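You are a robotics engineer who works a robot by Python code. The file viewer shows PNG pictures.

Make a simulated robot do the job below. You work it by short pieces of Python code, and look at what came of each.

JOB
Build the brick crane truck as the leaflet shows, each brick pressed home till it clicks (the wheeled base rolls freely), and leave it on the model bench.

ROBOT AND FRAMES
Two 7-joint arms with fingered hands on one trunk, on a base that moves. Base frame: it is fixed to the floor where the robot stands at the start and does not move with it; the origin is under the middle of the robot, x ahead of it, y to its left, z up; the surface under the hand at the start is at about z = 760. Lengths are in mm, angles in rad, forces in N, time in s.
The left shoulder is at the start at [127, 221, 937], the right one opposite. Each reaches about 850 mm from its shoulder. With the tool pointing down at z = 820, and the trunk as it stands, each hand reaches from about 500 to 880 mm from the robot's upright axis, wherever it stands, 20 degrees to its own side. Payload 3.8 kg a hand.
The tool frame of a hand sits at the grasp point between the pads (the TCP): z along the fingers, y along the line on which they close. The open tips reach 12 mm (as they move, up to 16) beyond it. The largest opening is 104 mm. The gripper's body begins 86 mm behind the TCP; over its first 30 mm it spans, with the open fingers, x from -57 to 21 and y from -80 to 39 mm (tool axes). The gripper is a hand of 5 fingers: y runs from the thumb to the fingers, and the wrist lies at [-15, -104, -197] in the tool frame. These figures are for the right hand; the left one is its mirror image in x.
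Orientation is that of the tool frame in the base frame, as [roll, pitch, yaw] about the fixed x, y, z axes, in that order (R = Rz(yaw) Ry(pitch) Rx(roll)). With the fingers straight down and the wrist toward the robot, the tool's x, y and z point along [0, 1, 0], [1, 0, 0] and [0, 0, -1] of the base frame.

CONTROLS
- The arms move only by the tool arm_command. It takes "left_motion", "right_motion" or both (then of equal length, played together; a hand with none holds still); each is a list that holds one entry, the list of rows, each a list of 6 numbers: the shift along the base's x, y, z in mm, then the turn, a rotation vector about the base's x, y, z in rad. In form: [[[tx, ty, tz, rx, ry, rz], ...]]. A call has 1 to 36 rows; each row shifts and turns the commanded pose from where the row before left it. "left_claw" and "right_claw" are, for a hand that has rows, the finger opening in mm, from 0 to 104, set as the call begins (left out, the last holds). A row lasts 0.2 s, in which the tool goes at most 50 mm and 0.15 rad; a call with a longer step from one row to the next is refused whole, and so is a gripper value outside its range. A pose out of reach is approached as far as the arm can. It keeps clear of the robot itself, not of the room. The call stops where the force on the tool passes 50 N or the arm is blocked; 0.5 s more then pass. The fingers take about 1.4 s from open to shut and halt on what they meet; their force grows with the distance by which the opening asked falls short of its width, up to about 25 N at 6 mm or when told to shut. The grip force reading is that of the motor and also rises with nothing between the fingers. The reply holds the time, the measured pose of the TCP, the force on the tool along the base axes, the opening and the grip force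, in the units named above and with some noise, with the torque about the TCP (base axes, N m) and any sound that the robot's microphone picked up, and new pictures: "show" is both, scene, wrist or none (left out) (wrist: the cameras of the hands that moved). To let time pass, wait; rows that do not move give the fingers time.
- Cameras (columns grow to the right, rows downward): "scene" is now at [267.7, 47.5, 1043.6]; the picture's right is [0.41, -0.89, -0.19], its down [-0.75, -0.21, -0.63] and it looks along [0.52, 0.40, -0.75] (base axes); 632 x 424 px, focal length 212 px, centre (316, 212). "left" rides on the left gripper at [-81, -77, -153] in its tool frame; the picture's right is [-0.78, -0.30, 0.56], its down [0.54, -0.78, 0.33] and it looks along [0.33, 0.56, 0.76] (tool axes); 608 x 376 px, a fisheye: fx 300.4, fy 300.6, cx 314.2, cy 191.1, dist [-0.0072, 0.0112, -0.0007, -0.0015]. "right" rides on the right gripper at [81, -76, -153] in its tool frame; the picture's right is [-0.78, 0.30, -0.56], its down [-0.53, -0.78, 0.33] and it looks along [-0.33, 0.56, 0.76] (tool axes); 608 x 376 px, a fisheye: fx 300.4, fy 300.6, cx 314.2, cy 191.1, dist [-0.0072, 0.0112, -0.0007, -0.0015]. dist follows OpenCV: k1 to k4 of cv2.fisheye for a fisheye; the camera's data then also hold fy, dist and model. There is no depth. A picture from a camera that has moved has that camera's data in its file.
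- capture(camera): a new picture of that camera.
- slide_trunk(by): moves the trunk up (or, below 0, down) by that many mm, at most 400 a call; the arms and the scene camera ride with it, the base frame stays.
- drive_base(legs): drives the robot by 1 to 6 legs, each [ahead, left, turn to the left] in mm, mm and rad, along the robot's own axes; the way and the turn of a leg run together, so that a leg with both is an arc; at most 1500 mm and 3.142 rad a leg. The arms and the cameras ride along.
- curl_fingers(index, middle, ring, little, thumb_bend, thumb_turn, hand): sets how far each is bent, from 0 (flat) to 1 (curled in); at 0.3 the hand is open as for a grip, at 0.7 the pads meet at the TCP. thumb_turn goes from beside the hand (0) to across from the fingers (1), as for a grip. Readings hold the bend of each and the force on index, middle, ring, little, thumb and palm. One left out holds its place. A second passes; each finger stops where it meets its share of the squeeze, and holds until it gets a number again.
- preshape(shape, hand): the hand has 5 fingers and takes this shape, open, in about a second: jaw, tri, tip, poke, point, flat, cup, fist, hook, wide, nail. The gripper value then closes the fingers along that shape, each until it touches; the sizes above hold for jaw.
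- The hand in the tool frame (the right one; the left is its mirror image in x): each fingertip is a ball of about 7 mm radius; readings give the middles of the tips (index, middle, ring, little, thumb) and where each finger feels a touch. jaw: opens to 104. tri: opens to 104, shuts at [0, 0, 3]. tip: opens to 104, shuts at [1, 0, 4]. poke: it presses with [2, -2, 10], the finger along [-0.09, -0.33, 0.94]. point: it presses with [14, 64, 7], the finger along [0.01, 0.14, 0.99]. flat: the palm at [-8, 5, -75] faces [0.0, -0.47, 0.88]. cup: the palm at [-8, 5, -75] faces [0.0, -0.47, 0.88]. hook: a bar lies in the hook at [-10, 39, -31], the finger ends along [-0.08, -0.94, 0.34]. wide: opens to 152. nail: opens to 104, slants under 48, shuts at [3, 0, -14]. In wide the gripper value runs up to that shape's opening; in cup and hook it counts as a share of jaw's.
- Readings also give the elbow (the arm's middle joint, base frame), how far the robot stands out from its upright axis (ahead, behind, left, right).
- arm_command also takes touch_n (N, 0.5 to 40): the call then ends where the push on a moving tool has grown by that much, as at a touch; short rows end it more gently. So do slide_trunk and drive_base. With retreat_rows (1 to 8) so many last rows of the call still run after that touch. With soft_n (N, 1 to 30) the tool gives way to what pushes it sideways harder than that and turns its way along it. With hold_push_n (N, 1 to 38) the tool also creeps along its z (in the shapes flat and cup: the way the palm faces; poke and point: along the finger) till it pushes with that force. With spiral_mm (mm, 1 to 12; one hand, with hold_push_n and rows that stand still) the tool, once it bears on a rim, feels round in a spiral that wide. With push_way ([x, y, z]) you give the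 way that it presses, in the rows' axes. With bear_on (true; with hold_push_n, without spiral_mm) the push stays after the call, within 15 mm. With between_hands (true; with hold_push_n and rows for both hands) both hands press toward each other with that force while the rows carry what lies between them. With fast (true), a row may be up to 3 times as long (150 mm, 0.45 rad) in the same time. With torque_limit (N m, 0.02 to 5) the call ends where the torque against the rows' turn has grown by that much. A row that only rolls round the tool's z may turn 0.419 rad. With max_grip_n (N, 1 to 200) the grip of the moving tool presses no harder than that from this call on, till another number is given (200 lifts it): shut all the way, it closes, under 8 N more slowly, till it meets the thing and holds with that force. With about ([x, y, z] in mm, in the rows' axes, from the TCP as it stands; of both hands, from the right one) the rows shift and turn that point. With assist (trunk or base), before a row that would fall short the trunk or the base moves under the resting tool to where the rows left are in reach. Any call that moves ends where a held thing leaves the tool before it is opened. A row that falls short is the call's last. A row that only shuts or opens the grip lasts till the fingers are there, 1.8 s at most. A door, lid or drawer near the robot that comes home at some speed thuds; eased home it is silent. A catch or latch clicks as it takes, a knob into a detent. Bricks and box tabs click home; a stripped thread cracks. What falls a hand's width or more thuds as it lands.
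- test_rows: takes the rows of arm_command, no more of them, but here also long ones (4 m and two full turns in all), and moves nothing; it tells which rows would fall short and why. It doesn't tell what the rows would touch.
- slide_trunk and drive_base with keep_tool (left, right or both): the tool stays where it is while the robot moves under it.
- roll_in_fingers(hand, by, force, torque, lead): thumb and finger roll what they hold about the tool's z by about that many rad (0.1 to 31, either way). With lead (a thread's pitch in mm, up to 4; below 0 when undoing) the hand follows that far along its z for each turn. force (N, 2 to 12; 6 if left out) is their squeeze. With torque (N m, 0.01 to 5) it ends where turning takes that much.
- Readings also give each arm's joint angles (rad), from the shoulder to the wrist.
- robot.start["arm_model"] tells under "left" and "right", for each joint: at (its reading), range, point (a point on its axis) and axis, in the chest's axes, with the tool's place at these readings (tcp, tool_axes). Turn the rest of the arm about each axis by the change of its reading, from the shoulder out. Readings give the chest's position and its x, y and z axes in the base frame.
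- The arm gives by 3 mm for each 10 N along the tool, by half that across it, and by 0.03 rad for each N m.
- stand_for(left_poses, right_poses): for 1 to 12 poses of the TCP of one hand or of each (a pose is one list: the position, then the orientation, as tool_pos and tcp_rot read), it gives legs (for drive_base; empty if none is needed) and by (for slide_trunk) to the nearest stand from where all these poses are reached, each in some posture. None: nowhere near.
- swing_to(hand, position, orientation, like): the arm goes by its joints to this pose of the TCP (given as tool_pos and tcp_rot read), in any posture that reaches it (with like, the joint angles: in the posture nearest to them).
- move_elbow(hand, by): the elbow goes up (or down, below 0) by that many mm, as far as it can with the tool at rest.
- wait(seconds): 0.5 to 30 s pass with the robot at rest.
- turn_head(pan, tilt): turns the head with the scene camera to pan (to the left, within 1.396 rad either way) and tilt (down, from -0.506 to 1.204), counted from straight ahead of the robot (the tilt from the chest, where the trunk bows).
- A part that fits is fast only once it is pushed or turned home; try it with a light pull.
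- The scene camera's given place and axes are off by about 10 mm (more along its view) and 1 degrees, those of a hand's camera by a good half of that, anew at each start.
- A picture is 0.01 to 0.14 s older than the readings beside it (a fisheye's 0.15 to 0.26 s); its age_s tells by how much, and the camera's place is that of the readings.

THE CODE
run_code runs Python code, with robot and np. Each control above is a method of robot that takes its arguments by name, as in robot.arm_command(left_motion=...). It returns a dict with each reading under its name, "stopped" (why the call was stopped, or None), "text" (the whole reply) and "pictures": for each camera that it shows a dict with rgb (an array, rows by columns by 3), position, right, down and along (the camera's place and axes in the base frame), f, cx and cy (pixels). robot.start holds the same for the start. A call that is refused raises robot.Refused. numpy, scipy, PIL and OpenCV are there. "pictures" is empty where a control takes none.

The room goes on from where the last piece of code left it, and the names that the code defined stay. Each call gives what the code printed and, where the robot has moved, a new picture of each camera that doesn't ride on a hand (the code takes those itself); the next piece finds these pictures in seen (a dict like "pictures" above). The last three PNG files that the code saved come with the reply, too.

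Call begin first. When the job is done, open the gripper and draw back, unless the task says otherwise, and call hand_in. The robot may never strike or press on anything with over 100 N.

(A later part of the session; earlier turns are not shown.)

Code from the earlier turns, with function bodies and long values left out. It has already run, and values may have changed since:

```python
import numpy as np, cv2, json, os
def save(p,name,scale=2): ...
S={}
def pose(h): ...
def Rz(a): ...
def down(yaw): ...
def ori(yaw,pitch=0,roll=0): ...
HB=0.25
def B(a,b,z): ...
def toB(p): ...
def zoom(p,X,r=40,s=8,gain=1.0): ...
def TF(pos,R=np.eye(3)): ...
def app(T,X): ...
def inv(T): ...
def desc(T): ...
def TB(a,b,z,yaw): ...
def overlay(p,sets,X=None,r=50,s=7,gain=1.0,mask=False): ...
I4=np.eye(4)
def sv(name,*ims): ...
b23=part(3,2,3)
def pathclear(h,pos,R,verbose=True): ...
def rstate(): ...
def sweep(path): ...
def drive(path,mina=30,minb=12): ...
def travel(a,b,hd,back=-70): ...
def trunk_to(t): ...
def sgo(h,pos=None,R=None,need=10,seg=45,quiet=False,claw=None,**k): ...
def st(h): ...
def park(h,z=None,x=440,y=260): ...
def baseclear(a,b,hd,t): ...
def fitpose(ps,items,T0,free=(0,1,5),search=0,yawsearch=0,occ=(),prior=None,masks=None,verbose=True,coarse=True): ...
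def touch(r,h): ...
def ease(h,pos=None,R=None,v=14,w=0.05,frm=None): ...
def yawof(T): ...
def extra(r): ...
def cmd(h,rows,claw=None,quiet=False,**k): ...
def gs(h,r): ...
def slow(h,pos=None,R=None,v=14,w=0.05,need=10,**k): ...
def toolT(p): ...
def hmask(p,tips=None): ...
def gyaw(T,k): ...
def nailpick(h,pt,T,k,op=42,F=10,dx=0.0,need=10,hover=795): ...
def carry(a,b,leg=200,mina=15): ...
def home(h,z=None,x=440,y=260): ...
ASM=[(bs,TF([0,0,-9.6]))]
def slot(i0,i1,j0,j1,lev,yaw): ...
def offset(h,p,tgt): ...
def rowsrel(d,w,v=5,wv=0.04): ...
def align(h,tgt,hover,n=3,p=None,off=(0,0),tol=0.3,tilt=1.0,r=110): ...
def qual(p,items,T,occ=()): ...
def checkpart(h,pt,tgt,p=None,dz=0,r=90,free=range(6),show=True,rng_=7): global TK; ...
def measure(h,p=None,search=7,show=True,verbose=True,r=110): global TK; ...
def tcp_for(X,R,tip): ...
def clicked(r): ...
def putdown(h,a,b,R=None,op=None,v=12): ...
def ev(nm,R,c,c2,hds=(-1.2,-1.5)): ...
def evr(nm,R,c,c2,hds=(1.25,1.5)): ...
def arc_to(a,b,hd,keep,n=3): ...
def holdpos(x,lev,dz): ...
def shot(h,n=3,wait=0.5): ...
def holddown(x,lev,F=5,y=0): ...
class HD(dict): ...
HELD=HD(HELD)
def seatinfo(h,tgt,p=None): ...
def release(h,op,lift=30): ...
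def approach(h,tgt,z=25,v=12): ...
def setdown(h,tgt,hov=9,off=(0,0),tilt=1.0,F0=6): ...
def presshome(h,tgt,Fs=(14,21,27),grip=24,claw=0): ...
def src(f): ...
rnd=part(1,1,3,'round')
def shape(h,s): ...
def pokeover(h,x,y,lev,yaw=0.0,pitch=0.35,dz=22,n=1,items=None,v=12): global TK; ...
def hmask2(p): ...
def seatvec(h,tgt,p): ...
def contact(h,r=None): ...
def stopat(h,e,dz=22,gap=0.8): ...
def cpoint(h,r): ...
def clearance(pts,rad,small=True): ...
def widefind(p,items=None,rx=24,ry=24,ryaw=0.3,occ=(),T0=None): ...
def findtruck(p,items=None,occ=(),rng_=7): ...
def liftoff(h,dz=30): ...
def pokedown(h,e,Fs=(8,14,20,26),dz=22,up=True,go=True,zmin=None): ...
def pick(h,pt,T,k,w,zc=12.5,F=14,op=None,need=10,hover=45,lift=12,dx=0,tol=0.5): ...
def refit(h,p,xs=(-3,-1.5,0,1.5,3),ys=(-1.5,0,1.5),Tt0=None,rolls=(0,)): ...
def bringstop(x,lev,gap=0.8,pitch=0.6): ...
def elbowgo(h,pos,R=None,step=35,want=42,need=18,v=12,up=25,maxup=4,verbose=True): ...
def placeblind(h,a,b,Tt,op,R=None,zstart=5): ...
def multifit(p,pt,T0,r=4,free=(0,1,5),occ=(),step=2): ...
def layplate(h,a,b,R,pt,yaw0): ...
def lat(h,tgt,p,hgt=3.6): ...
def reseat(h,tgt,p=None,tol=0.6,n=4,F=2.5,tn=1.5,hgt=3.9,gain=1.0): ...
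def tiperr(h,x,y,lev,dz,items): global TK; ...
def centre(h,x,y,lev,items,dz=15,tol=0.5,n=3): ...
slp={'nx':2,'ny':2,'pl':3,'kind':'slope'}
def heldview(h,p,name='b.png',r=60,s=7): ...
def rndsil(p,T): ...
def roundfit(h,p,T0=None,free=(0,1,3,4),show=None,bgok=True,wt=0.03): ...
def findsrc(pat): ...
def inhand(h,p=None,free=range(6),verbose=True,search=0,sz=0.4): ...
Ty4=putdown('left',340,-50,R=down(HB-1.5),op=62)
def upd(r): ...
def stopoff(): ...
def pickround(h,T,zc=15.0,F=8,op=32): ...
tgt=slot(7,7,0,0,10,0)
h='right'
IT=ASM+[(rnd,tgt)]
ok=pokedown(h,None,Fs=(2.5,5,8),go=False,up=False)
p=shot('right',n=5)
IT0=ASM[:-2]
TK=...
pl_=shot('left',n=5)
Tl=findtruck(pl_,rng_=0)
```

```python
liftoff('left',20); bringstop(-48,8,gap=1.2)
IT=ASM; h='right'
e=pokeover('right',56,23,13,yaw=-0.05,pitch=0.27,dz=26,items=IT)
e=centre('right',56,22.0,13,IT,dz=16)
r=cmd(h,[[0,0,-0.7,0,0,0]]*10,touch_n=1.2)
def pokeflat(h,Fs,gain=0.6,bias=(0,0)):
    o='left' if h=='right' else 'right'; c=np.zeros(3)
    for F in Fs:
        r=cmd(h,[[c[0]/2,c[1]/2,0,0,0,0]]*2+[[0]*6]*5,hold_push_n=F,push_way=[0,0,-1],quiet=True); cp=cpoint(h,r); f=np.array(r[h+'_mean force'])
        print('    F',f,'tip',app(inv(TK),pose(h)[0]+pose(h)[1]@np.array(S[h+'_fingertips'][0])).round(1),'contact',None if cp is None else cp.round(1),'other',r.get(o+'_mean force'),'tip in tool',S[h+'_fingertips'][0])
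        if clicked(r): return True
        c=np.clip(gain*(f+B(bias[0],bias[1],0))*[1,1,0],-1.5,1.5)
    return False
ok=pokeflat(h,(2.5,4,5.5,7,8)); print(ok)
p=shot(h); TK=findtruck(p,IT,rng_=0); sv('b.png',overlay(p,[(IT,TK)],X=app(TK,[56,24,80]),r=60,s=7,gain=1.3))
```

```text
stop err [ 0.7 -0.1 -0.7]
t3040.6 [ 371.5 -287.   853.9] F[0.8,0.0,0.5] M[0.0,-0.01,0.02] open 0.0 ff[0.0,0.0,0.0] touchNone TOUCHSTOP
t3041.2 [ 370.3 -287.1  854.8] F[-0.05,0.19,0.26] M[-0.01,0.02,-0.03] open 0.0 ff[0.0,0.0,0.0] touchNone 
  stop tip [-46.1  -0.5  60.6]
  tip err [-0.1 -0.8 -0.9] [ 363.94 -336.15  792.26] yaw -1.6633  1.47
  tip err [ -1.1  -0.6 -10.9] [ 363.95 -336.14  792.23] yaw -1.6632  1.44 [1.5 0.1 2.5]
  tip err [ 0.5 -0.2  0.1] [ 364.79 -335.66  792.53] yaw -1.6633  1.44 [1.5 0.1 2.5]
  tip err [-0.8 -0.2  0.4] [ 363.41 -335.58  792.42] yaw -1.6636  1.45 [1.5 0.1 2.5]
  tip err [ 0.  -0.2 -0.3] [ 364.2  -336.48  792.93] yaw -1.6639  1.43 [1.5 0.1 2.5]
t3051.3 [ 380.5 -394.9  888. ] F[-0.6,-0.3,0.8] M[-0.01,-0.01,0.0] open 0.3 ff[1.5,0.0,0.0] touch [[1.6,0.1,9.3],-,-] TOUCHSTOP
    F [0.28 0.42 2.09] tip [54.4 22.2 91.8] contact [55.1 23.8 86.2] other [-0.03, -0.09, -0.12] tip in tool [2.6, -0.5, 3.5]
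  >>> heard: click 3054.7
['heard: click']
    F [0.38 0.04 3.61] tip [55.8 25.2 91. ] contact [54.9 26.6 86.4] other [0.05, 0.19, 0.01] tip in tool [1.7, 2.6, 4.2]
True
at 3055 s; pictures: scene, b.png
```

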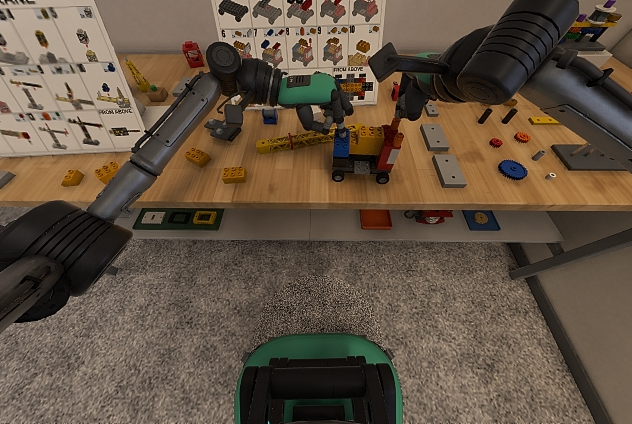

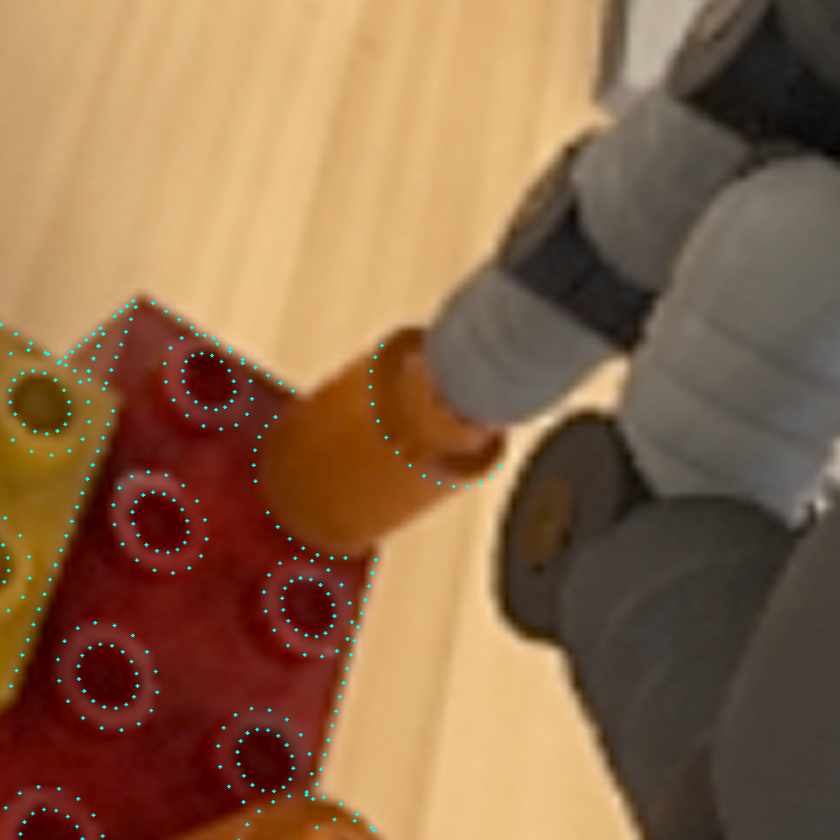

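```python
liftoff('right',32)
slow('right',app(TK,[95,10,125]),ori(HB,0.0),v=8)
p=shot('right',n=5); TK=findtruck(p,rng_=7); print(desc(TK))
TK=fitpose([p],ASM[:-2],TK,free=(0,1,2,5),occ=[(a,TK@b) for a,b in ASM[-2:]],prior=lambda T:4*(T[2,3]-792.2)**2/0.25,verbose=False,coarse=False)
for a,b in ASM[-2:]:
    T=fitpose([p],[(rnd,I4)],TK@b,free=(0,1),search=1.5,verbose=False); print((inv(TK@b)@T)[:3,3].round(2),qual(p,[(rnd,I4)],T))
sv('a.png',overlay(p,[(ASM,TK)],X=app(TK,[56,0,75]),r=70,s=6,gain=1.3))
stopoff(); slow('left',B(330,0,1020),down(HB-0.9),v=22,w=0.08); home('left',z=1120,x=380,y=290)
slow('right',B(340,-380,950),down(HB+0.2),v=14); shape('right','tri'); cmd('right',[[0]*6]*3,claw=50,quiet=True)
slow('right',B(335,-320,935),down(HB+0.3),v=14)
carry(-190,420,leg=700); slow('right',B(330,310,860),down(HB+0.3),v=14); st('right')
p=shot('right'); save(p,'b.png')
```

```text
[ 364.94 -336.53  792.68] yaw -1.6628 tilt 0.000,0.000
[-0.19  0.14  0.  ] 1.46
[-0.24  0.22  0.  ] 1.81
left [ 188.03   60.15 1120.1 ] yaw -0.3948 tilt -0.005,0.001 clear (365, 33) F [0.1, -0.3, 0.9] open 0.0 grip 0.1 q [ 1.66  1.37 -0.4   2.1   1.84 -1.83  0.4 ]
stand [-193.94  419.11    0.01  138.  ]
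right [330.68 310.44 859.8 ] yaw 0.2942 tilt -0.004,-0.000 clear (100, 32) F [0.3, 0.0, -0.2] open 49.9 grip 0.0 q [ 1.21  0.81 -0.87  2.15  0.85 -1.52  0.76]
at 3085 s; pictures: scene, a.png, b.png
```

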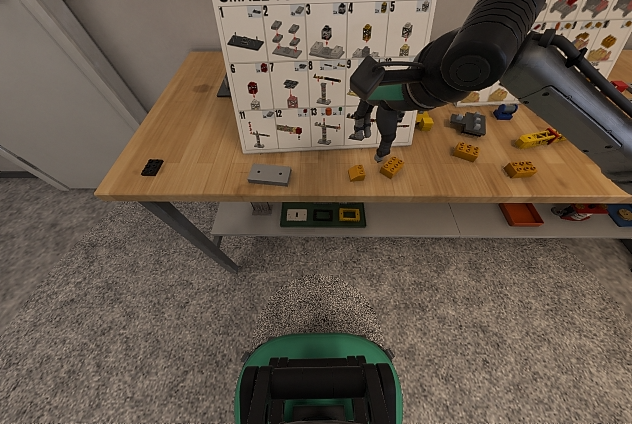

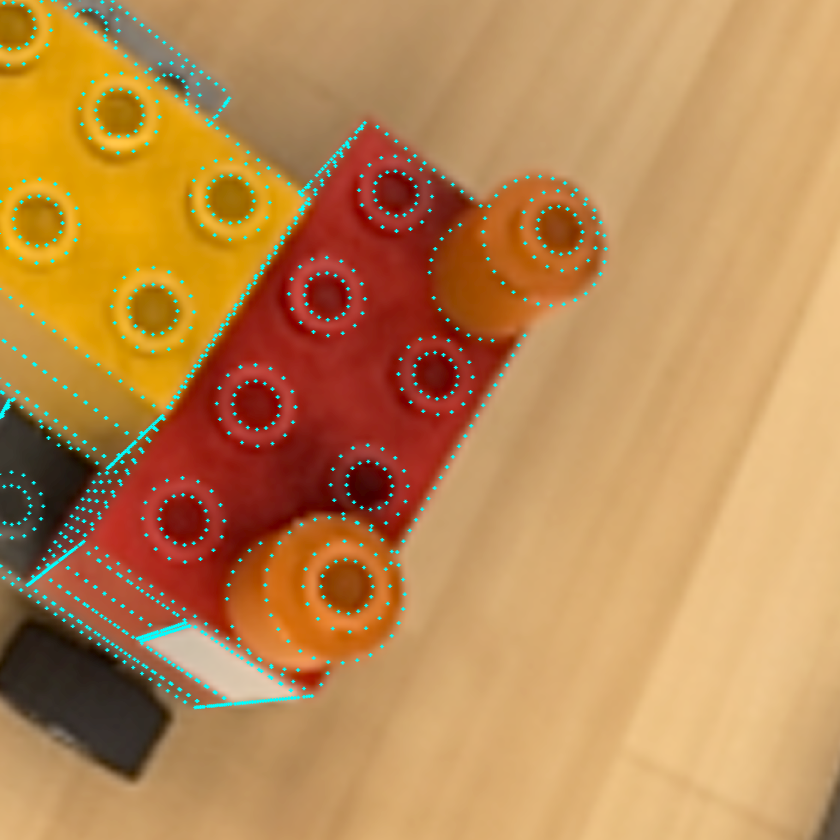

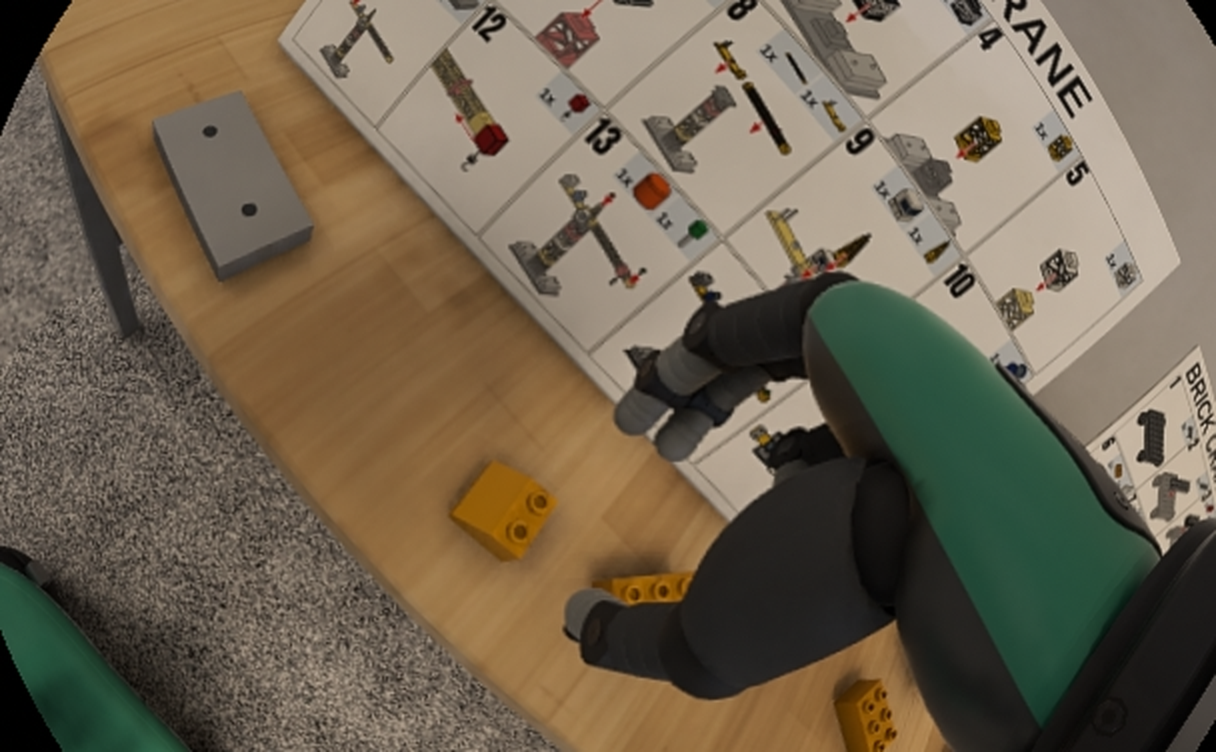

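```python
print(findsrc('def pstuds')[-1][1],findsrc('def pbox')[-1][1], findsrc('def flat')[-1][1])
best=None
for yw in np.arange(-1.9,-0.9,0.1):
    T=fitpose([p],[(slp,I4)],TB(342,325,760,yw),search=9,verbose=False); q=qual(p,[(slp,I4)],T)
    if best is None or q>best[0]: best=(q,T)
Ts=best[1]; print(best[0],desc(Ts))
for lip in (2,3.2,4.4,6.4):
    s_=dict(slp,lip=lip); T=fitpose([p],[(s_,I4)],Ts,verbose=False); print(lip,qual(p,[(s_,I4)],T),desc(T))
sv('a.png',overlay(p,[([(slp,I4)],Ts)],r=45,s=9,gain=1.3))
```

```text
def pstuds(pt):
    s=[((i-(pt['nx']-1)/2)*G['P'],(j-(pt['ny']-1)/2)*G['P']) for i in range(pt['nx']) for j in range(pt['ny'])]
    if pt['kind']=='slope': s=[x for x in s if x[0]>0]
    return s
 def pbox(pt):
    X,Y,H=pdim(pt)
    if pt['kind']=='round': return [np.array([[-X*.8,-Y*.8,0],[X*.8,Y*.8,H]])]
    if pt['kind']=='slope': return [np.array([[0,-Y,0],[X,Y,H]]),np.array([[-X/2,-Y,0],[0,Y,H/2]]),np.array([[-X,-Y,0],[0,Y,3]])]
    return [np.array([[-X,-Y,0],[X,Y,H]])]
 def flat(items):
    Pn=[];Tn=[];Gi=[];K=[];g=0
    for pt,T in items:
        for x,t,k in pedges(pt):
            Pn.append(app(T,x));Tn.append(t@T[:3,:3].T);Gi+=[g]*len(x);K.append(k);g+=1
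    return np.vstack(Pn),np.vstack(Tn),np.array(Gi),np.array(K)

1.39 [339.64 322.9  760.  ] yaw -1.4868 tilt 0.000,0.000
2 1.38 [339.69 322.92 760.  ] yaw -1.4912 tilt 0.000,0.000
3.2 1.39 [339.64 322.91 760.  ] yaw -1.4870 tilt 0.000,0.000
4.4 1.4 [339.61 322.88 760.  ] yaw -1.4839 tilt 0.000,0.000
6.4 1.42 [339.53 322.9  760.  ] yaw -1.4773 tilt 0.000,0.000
at 3085 s; pictures: a.png
```

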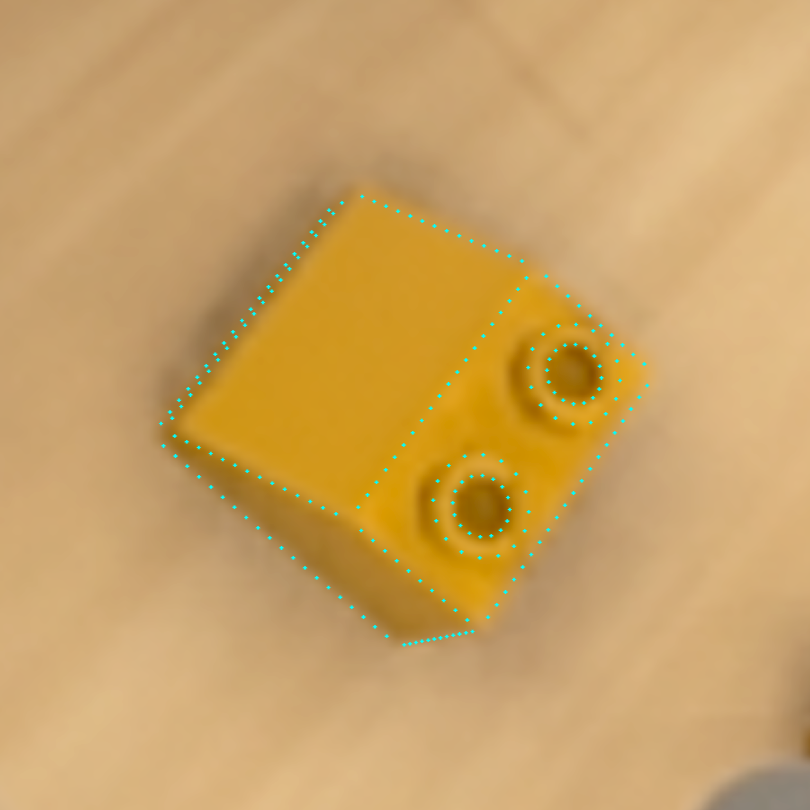

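```python
slp={'nx':2,'ny':2,'pl':3,'kind':'slope','lip':5.8}
shape('right','tip'); cmd('right',[[0]*6]*3,claw=48,quiet=True); print(S['right_fingertips'])
print(gyaw(Ts,1)-HB,pathclear('right',np.r_[Ts[:2,3],776],down(gyaw(Ts,1))))
Th=pick('right',slp,Ts,1,32,zc=13,F=12,op=48,dx=4); st('right'); print(S['right_fingertips'])
p=shot('right'); heldview('right',p)
```

```text
[[0.0, 31.4, 4.2], [-9.2, -4.1, -46.5], [-24.5, -7.2, -54.4], [-36.3, -7.7, -61.8], [-0.3, -32.6, 3.2]]
0.08402466353580795 (52, 32, np.float64(0.0))
fit [339.89 322.95 760.  ] yaw -1.4777 tilt 0.000,0.000 q [1.43] n [206]
  grip err (tool axes) [-0.12 -0.01  0.22]
t3095.5 [339.2 319.1 777.1] F[-0.18,-0.18,0.18] M[0.0,0.01,-0.02] open 27.5 ff[11.5,0.0,11.7] touch [[-0.3,15.0,3.1],-,[0.1,-17.2,4.1]] 
in hand [ 3.57 -0.11 17.13] change [ 0.07  0.17 -0.02] [0.012 0.011 0.002] q 1.16 | world [339.52 322.1  772.29] yaw -1.4865 tilt 0.012,0.010
right [340.01 318.27 789.5 ] yaw 0.0952 tilt -0.001,-0.001 clear (58, 32) F [-0.2, 0.2, -0.2] open 27.5 grip 11.6 q [ 1.12  0.75 -0.99  2.1   0.6  -1.49  0.98]
[[-0.3, 19.3, 4.0], [-8.8, -3.4, -58.4], [-24.8, -5.0, -65.7], [-37.6, -5.3, -70.2], [0.3, -21.7, 3.1]]
at 3099 s; pictures: scene, a.png, b.png
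```

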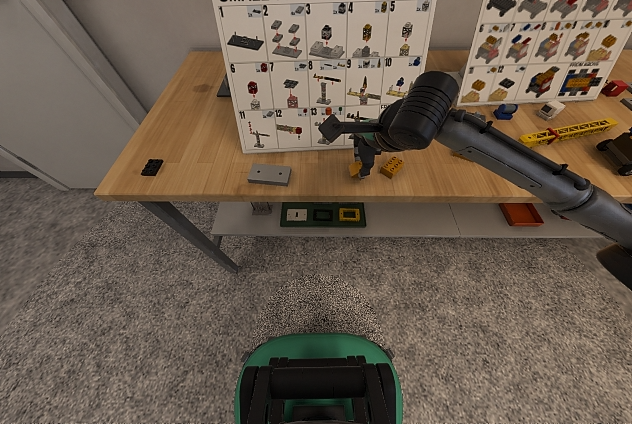

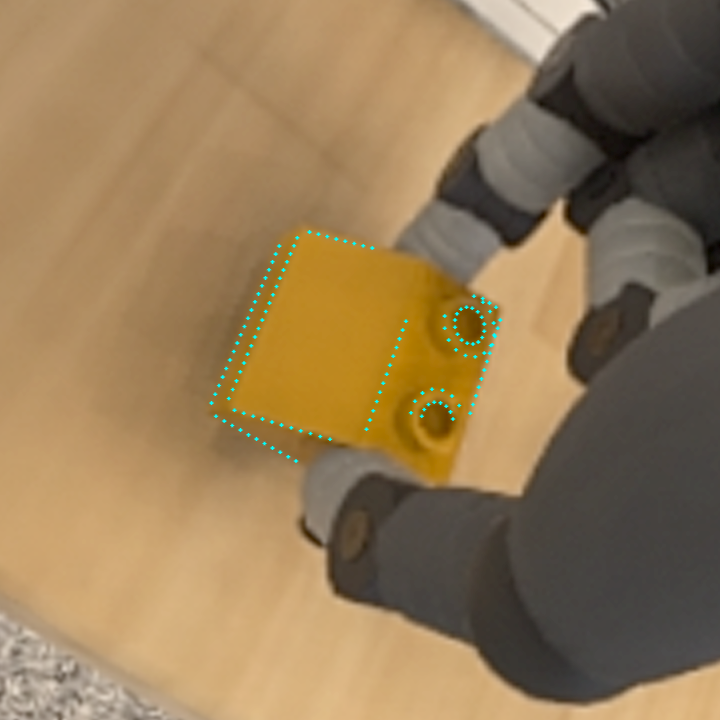

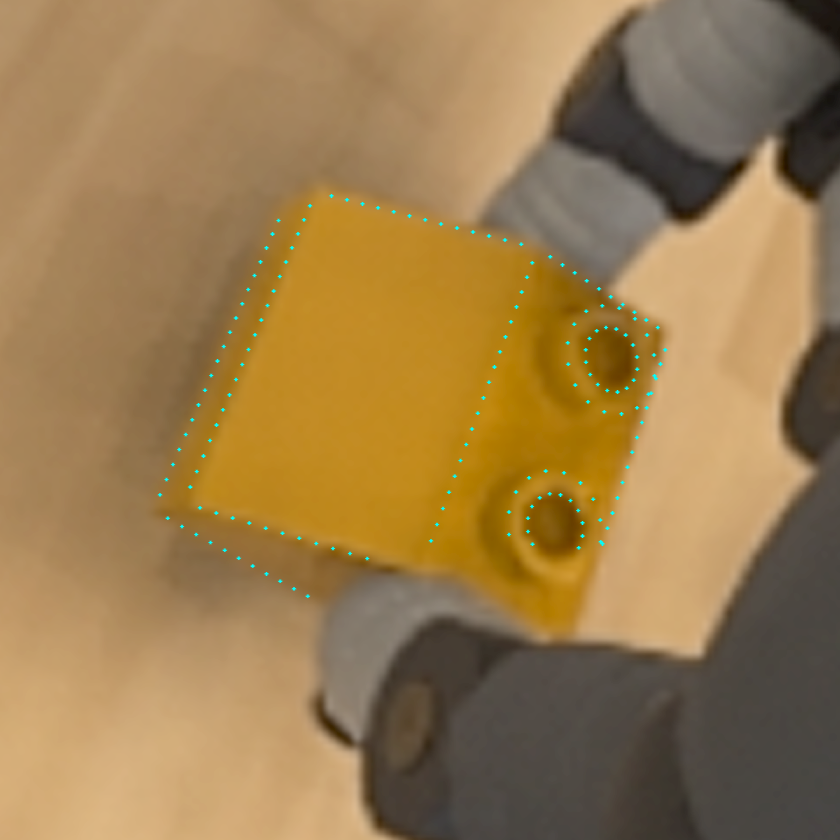

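```python
slow('right',B(335,310,900),down(HB+0.0),v=8); p,T=inhand('right')
carry(-192,-165,leg=300); st('right')
tgt=slot(1,2,1,2,8,0)
p=measure('right',search=7)
approach('right',TF([-10,0,0])@tgt,z=22)
p=measure('right',search=7)
p,d,w=align('right',tgt,14,n=1,p=p,off=(-8,0),tol=0.5)
p,d,w=align('right',tgt,9,n=1,p=p,off=(-3,0),tol=0.5)
heldview('right',p)
```

```text
in hand [ 3.78 -0.15 17.11] change [-0.21 -0.04  0.02] [ 0.005 -0.006  0.013] q 1.23 | world [336.22 314.91 882.25] yaw -1.5701 tilt 0.019,0.007
stand [-191.95 -174.12   -0.    137.  ]
right [ 335.99 -279.52  899.4 ] yaw 0.0022 tilt -0.001,-0.004 clear (271, 31) F [-0.6, 0.0, -0.2] open 27.3 grip 11.7 q [ 1.31  0.69 -0.86  2.12  0.77 -1.78  1.02]
in hand [ 3.83  0.09 17.09] change [-0.05  0.24  0.02] [ 0.003  0.014 -0.014] q 1.14 | world [ 336.99 -276.31  883.11] yaw -1.5806 tilt 0.022,0.021
truck [ 364.32 -334.65  792.75] yaw -1.6708 tilt 0.000,0.000 q 1.21
in hand [ 3.75 -0.26 17.1 ] change [ 0.08 -0.35  0.  ] [-0.014  0.     0.01 ] q 1.19 | world [ 368.97 -293.03  891.97] yaw -1.6614 tilt 0.008,0.021
truck [ 364.28 -335.67  792.43] yaw -1.6620 tilt 0.000,0.000 q 1.41
  err [ -1.05  -2.8  -34.35] [-0.021  0.01  -0.001] truck [ 364.28 -335.67  792.43] yaw -1.6620 ti inhand [ 3.75 -0.26 17.1 ]
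  err [ 0.07 -0.85 -0.7 ] [-0.005  0.006 -0.012] truck [ 365.06 -336.17  792.44] yaw -1.6631 ti inhand [ 4.01 -0.25 17.1 ]
  err [-0.39 -5.83 -5.7 ] [-0.005  0.006 -0.012] truck [ 365.06 -336.17  792.44] yaw -1.6631 ti inhand [ 4.01 -0.25 17.1 ]
  err [-0.42 -0.2   0.5 ] [-0.023  0.012 -0.016] truck [ 363.96 -335.8   792.1 ] yaw -1.6622 ti inhand [ 4.11 -0.09 17.11]
at 3116 s; pictures: scene, a.png, b.png
```

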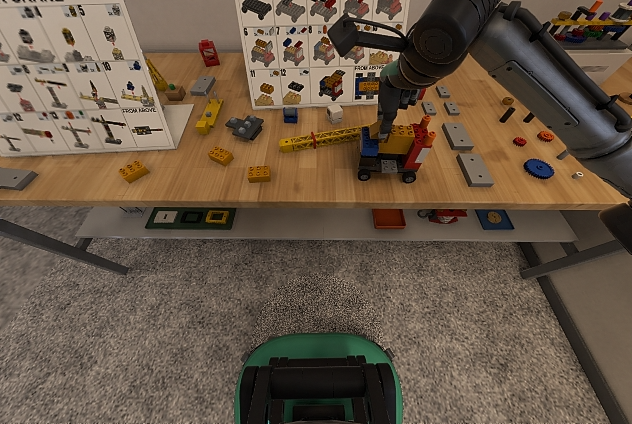

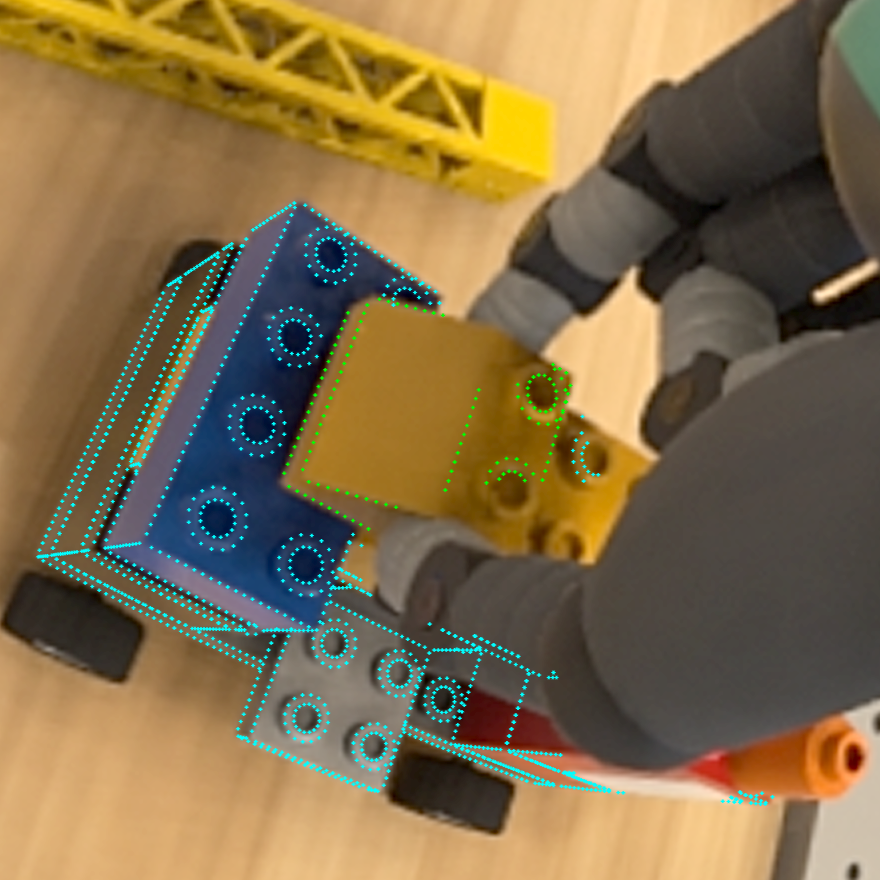

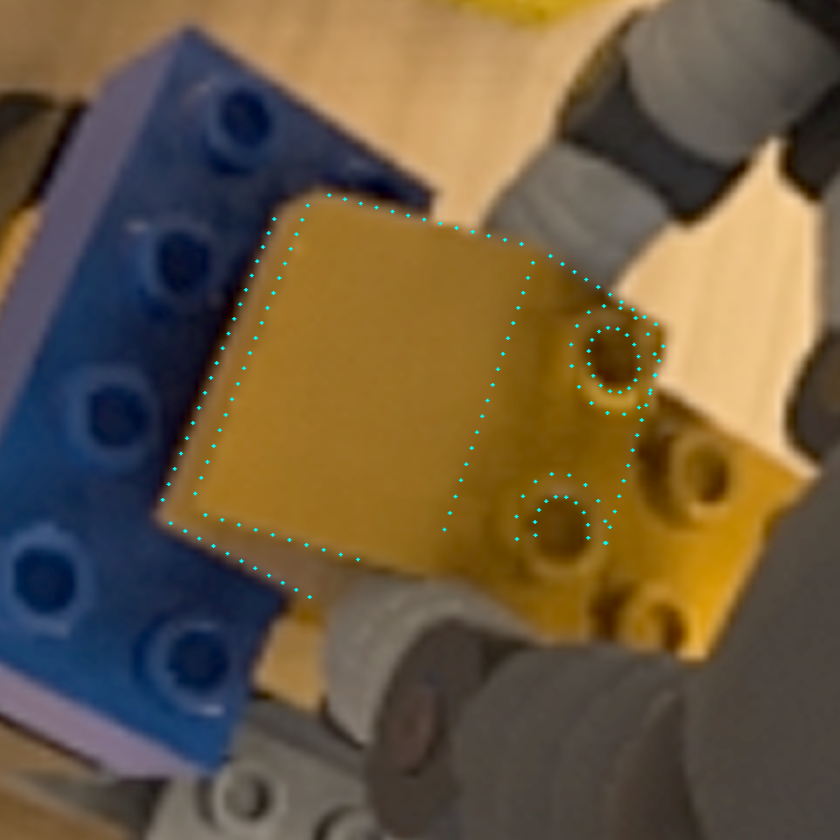

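```python
p,d,w=align('right',tgt,6.5,n=2,p=p,off=(-0.4,0),tol=0.35,tilt=0.4)
r=cmd('right',[[d[0]*0.6,d[1]*0.6,-0.4,0,0,w[2]*0.6]]+[[0,0,-0.5,0,0,0]]*12,touch_n=1.8)
r=cmd('right',[[0]*6]*5,hold_push_n=4,push_way=[0,0,-1])
p=measure('right'); seatvec('right',tgt,p)
```

```text
err [-0.66 -2.79 -2.  ] [-0.023  0.012 -0.016] truck [ 363.96 -335.8   792.1 ] yaw -1.6622 ti inhand [ 4.11 -0.09 17.11]
  err [ 1.53  1.27 -0.19] [ 0.03  -0.019  0.026] truck [ 363.48 -336.29  792.08] yaw -1.6629 ti inhand [ 3.34 -0.51 17.09]
  err [-1.96 -1.61  0.15] [-0.025  0.012 -0.019] truck [ 364.2  -336.59  792.49] yaw -1.6620 ti inhand [ 4.07 -0.07 17.12]
t3120.5 [ 367.4 -308.   863.6] F[-0.1,-0.2,1.2] M[0.02,-0.01,-0.02] open 27.7 ff[11.1,0.0,11.4] touch [[0.2,14.5,3.7],-,[-0.4,-16.9,2.9]] TOUCHSTOP
t3121.7 [ 367.4 -308.5  863.2] F[-0.64,-0.26,3.0] M[-0.02,0.01,0.01] open 27.7 ff[11.4,0.0,11.7] touch [[-0.6,14.4,4.0],-,[-0.2,-16.9,3.4]] 
in hand [ 4.26  0.32 17.12] change [-0.18  0.4  -0.01] [0.02  0.034 0.012] q 1.3 | world [ 368.1  -304.23  846.12] yaw -1.6400 tilt 0.032,0.060
truck [ 363.79 -337.08  792.21] yaw -1.6641 tilt 0.000,0.000 q 1.39
  d (to target) bench [-1.34 -0.99 -2.7 ] sight [ 0.34 -0.47 -0.81] rot [-0.057  0.037 -0.023]
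   if proud 0: lateral needed [-2.45  0.57] depth err 3.32
   if proud 3.6: lateral needed [-0.96 -1.52] depth err -1.1
   if proud 4.4: lateral needed [-0.63 -1.98] depth err -2.08
at 3122 s; pictures: scene, a.png
```

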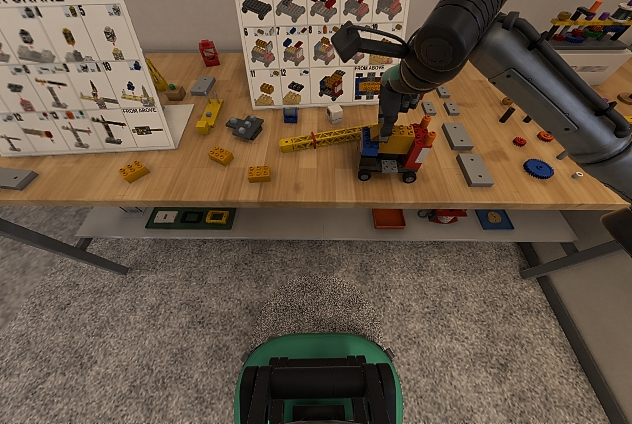

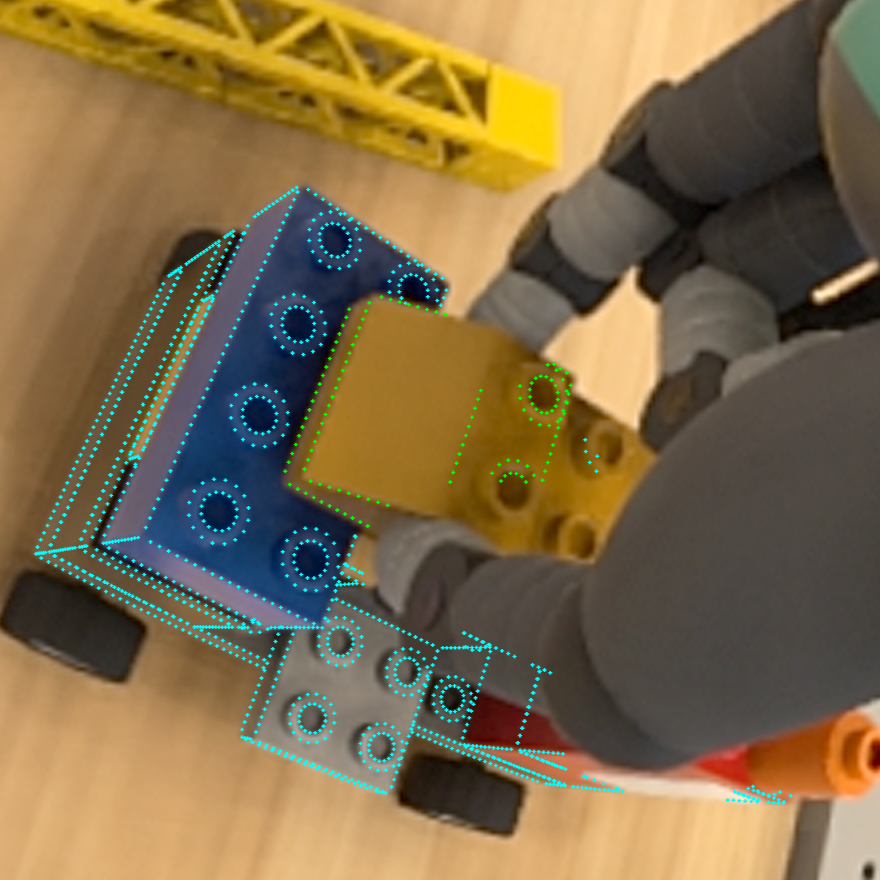

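```python
def flatfit(h,tgt,p,hgt=3.8,show=True,flip=None):
    pt=HELD[h][0]; Th=toolT(p)@HELD[h][1]; G_=TK@tgt
    if (G_[:3,0]@Th[:3,0])<0: G_=G_@TF([0,0,0],Rz(np.pi))
    q=dict(p); q['_m']=hmask2(p); out=[]
    for x in(-1.2,0,1.2):
        for y in(-1.2,0,1.2):
            T=fitpose([q],[(pt,I4)],G_@TF([x,y,hgt]),free=(0,1,5),verbose=False,coarse=(x==0 and y==0)); out.append((qual(q,[(pt,I4)],T),T))
    out.sort(key=lambda o:-o[0]); T=out[0][1]; e=G_[:3,3]-T[:3,3]; e[2]=0; wz=(yawof(G_)-yawof(T)+np.pi)%(2*np.pi)-np.pi
    print('  flatfit: lateral needed (bench)',toB(e)[:2].round(2),'yaw',round(wz,3),'q',out[0][0],'in tool',(inv(toolT(p))@T)[:3,3].round(2))
    if show: sv('b.png',overlay(q,[([(pt,I4)],T)],r=65,s=7,gain=1.3))
    return e,wz,T
e,wz,T=flatfit('right',tgt,p)
```

```text
flatfit: lateral needed (bench) [-0.14 -0.73] yaw 0.014 q 1.32 in tool [ 3.86 -0.85 16.03]
at 3122 s; pictures: b.png
```

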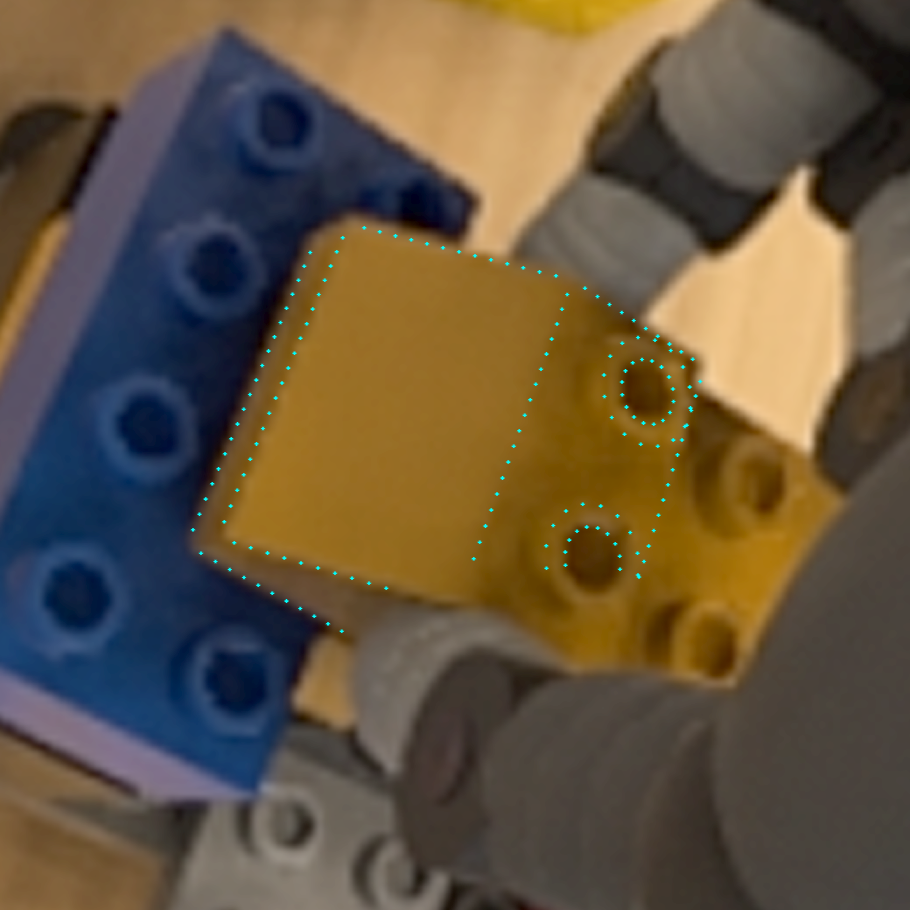

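```python
def nudge(h,e,wz=0.0,F=4,up=2.2):
    cmd(h,[[0,0,up/2,0,0,0]]*2+[[e[0],e[1],0,0,0,wz]]+[[0]*6]+[[0,0,-0.5,0,0,0]]*9,touch_n=F+1,quiet=True)
    return cmd(h,[[0]*6]*4,hold_push_n=F,push_way=[0,0,-1])
def look(h,tgt,hgt=3.8):
    global TK
    p=shot(h); TK=findtruck(p,occ=[(HELD[h][0],toolT(p)@HELD[h][1])],rng_=0); return (p,)+flatfit(h,tgt,p,hgt)
HELD['right']=(slp,inv(toolT(p))@T)
nudge('right',B(0,-1.1,0),0.008)
p,e,wz,T=look('right',tgt); print(desc(TK))
```

```text
t3126.2 [ 367.7 -309.4  863.1] F[-0.14,0.07,4.38] M[0.01,-0.01,0.01] open 27.4 ff[11.4,0.0,11.5] touch [[0.3,14.9,4.0],-,[0.2,-16.6,3.0]] 
  flatfit: lateral needed (bench) [0.33 0.25] yaw 0.016 q 1.41 in tool [ 4.35 -1.16 15.36]
[ 364.26 -336.03  792.64] yaw -1.6602 tilt 0.000,0.000
at 3127 s; pictures: scene, b.png
```

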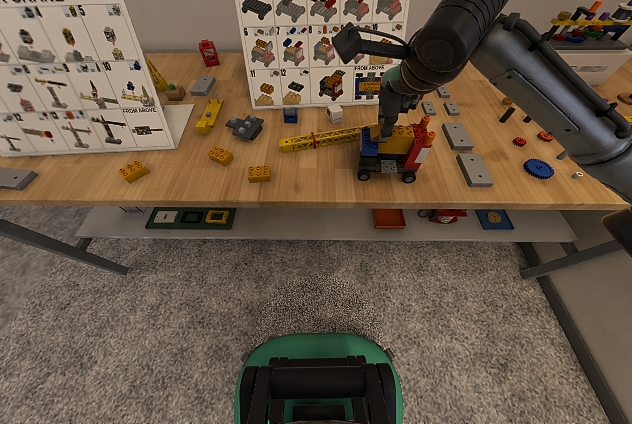

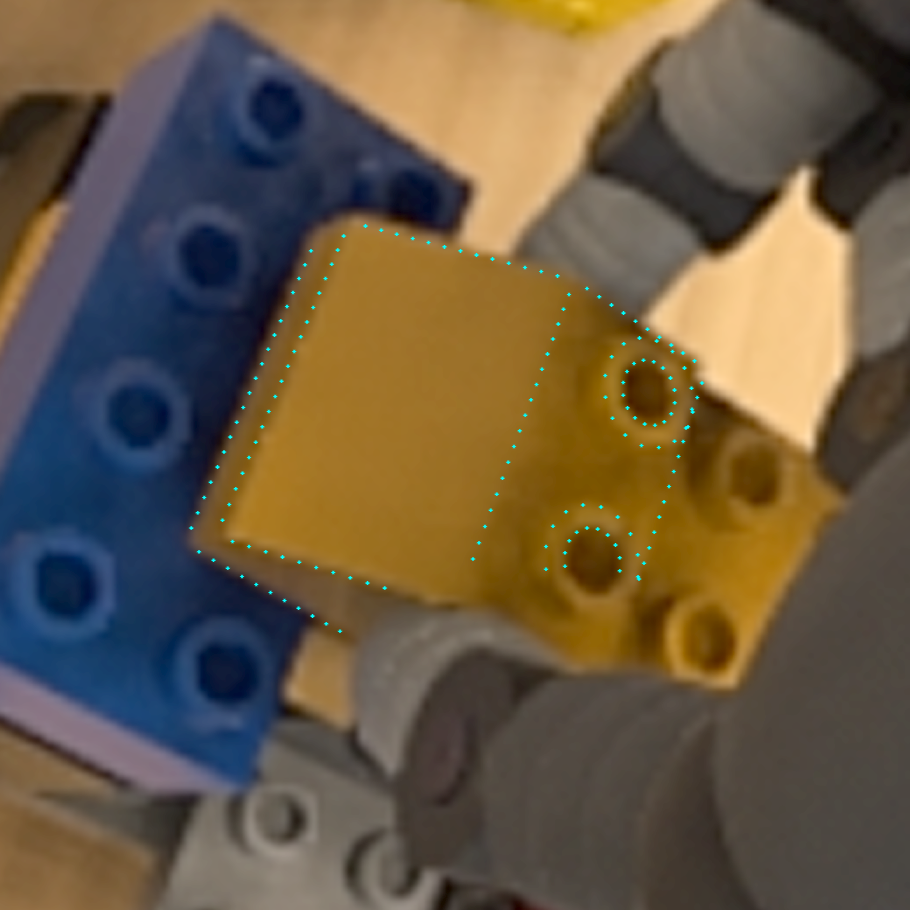

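```python
ok=False
for F in (7,10,13,15):
    r=cmd('right',[[0]*6]*6,claw=0,max_grip_n=22,hold_push_n=F,push_way=[0,0,-1]); ok=clicked(r)
    if ok: break
print(ok); p,e,wz,T=look('right',tgt,0 if ok else 3.8)
```

```text
t3128.7 [ 367.6 -309.9  862.6] F[-0.81,-0.49,6.67] M[0.03,0.01,-0.05] open 25.6 ff[21.6,0.1,23.0] touch [[2.4,15.4,3.7],-,[1.4,-15.9,3.8]] 
t3130.2 [ 367.5 -309.3  862.7] F[-0.38,0.14,8.96] M[-0.01,0.01,-0.04] open 24.7 ff[22.2,0.1,22.5] touch [[2.3,15.0,4.3],-,[3.0,-15.4,2.7]] 
t3131.6 [ 367.8 -308.8  858.9] F[-0.54,-0.05,10.65] M[0.02,-0.03,-0.01] open 25.0 ff[22.1,0.0,22.7] touch [[3.2,15.1,4.2],-,[2.6,-15.7,3.3]] 
  >>> heard: click 3132.9
['heard: click']
t3132.9 [ 367.1 -308.3  856.8] F[-0.42,-0.25,13.95] M[0.02,-0.01,0.01] open 25.0 ff[22.3,0.0,23.0] touch [[2.0,15.1,3.8],-,[2.2,-16.4,2.4]] 
True
  flatfit: lateral needed (bench) [0.16 0.12] yaw 0.01 q 1.37 in tool [ 6.79 -0.89 14.21]
at 3133 s; pictures: scene, b.png
```

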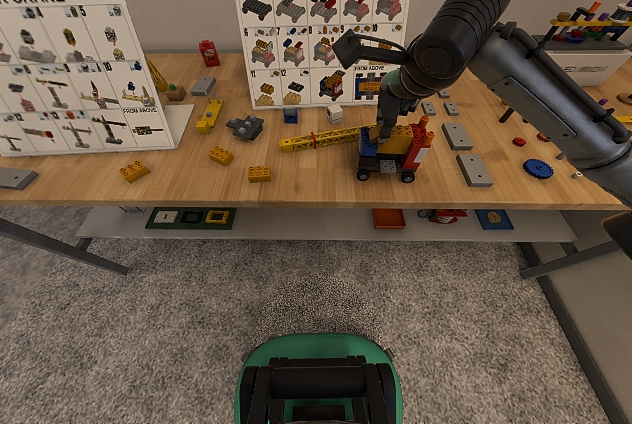

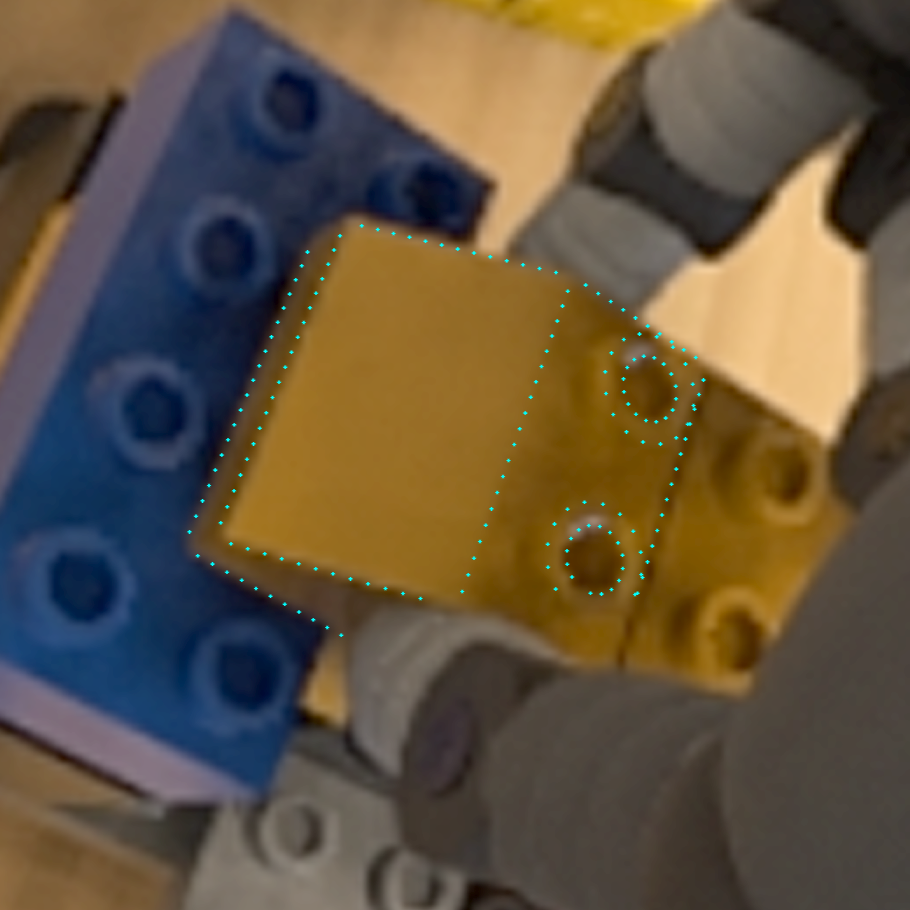

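```python
cmd('right',[[0]*6]*4,claw=0,max_grip_n=12,hold_push_n=5,push_way=[0,0,-1],quiet=True)
release('right',44,lift=45); slow('right',pose('right')[0]+B(0,-15,10),v=10)
p,T=checkpart('right',slp,tgt,free=(0,1,5)); ASM.append((slp,tgt))
slow('right',B(345,-200,930),down(HB+0.05),v=16); shape('right','tri'); cmd('right',[[0]*6]*3,claw=48,quiet=True)
carry(-192,-40,leg=400); slow('right',B(341,-45,860),down(HB+0.07),v=16); st('right')
import shutil; shutil.copy('a.png','c.png')
Th=pick('right',b23,Ty4,1,32,zc=12.5,op=48,dx=-8); st('right')
```

```text
height only 0.59 q 1.46 | free [-0.01  0.03  0.59] [ 0.     0.    -0.008] q 1.46 | truck [ 365.07 -335.54  793.04] yaw -1.6587  q 1.46
stand [-190.87  -40.95    0.    137.  ]
right [342.53 -44.53 860.5 ] yaw 0.0652 tilt -0.004,-0.001 clear (198, 31) F [-0.2, -0.5, -0.6] open 47.6 grip 0.0 q [ 1.37  0.42 -1.07  1.96  0.63 -1.74  1.1 ]
fit [339.97 -50.5  760.  ] yaw -1.4963 tilt 0.000,0.000 q [1.42] n [341]
  grip err (tool axes) [ 1.12 -0.77 -1.19]
  grip err (tool axes) [-0.28  0.14 -0.17]
t3160.2 [339.4 -41.9 775.9] F[-0.1,0.06,0.06] M[-0.03,0.0,-0.01] open 25.6 ff[7.4,6.7,13.9] touch [[7.7,14.9,3.8],[-7.4,14.4,3.7],[-0.2,-16.4,3.2]] 
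in hand [-8.61  0.01 15.92] change [0.6  0.18 0.  ] [ 0.008 -0.02  -0.01 ] q 1.26 | world [340.79 -51.16 771.59] yaw -1.5010 tilt 0.007,-0.020
right [340.75 -42.63 787.6 ] yaw 0.0742 tilt 0.005,0.002 clear (174, 31) F [-0.1, -0.3, 0.0] open 25.6 grip 14.0 q [ 1.25  0.47 -1.16  1.94  0.52 -1.6   1.13]
at 3163 s; pictures: scene, c.png, a.png
```

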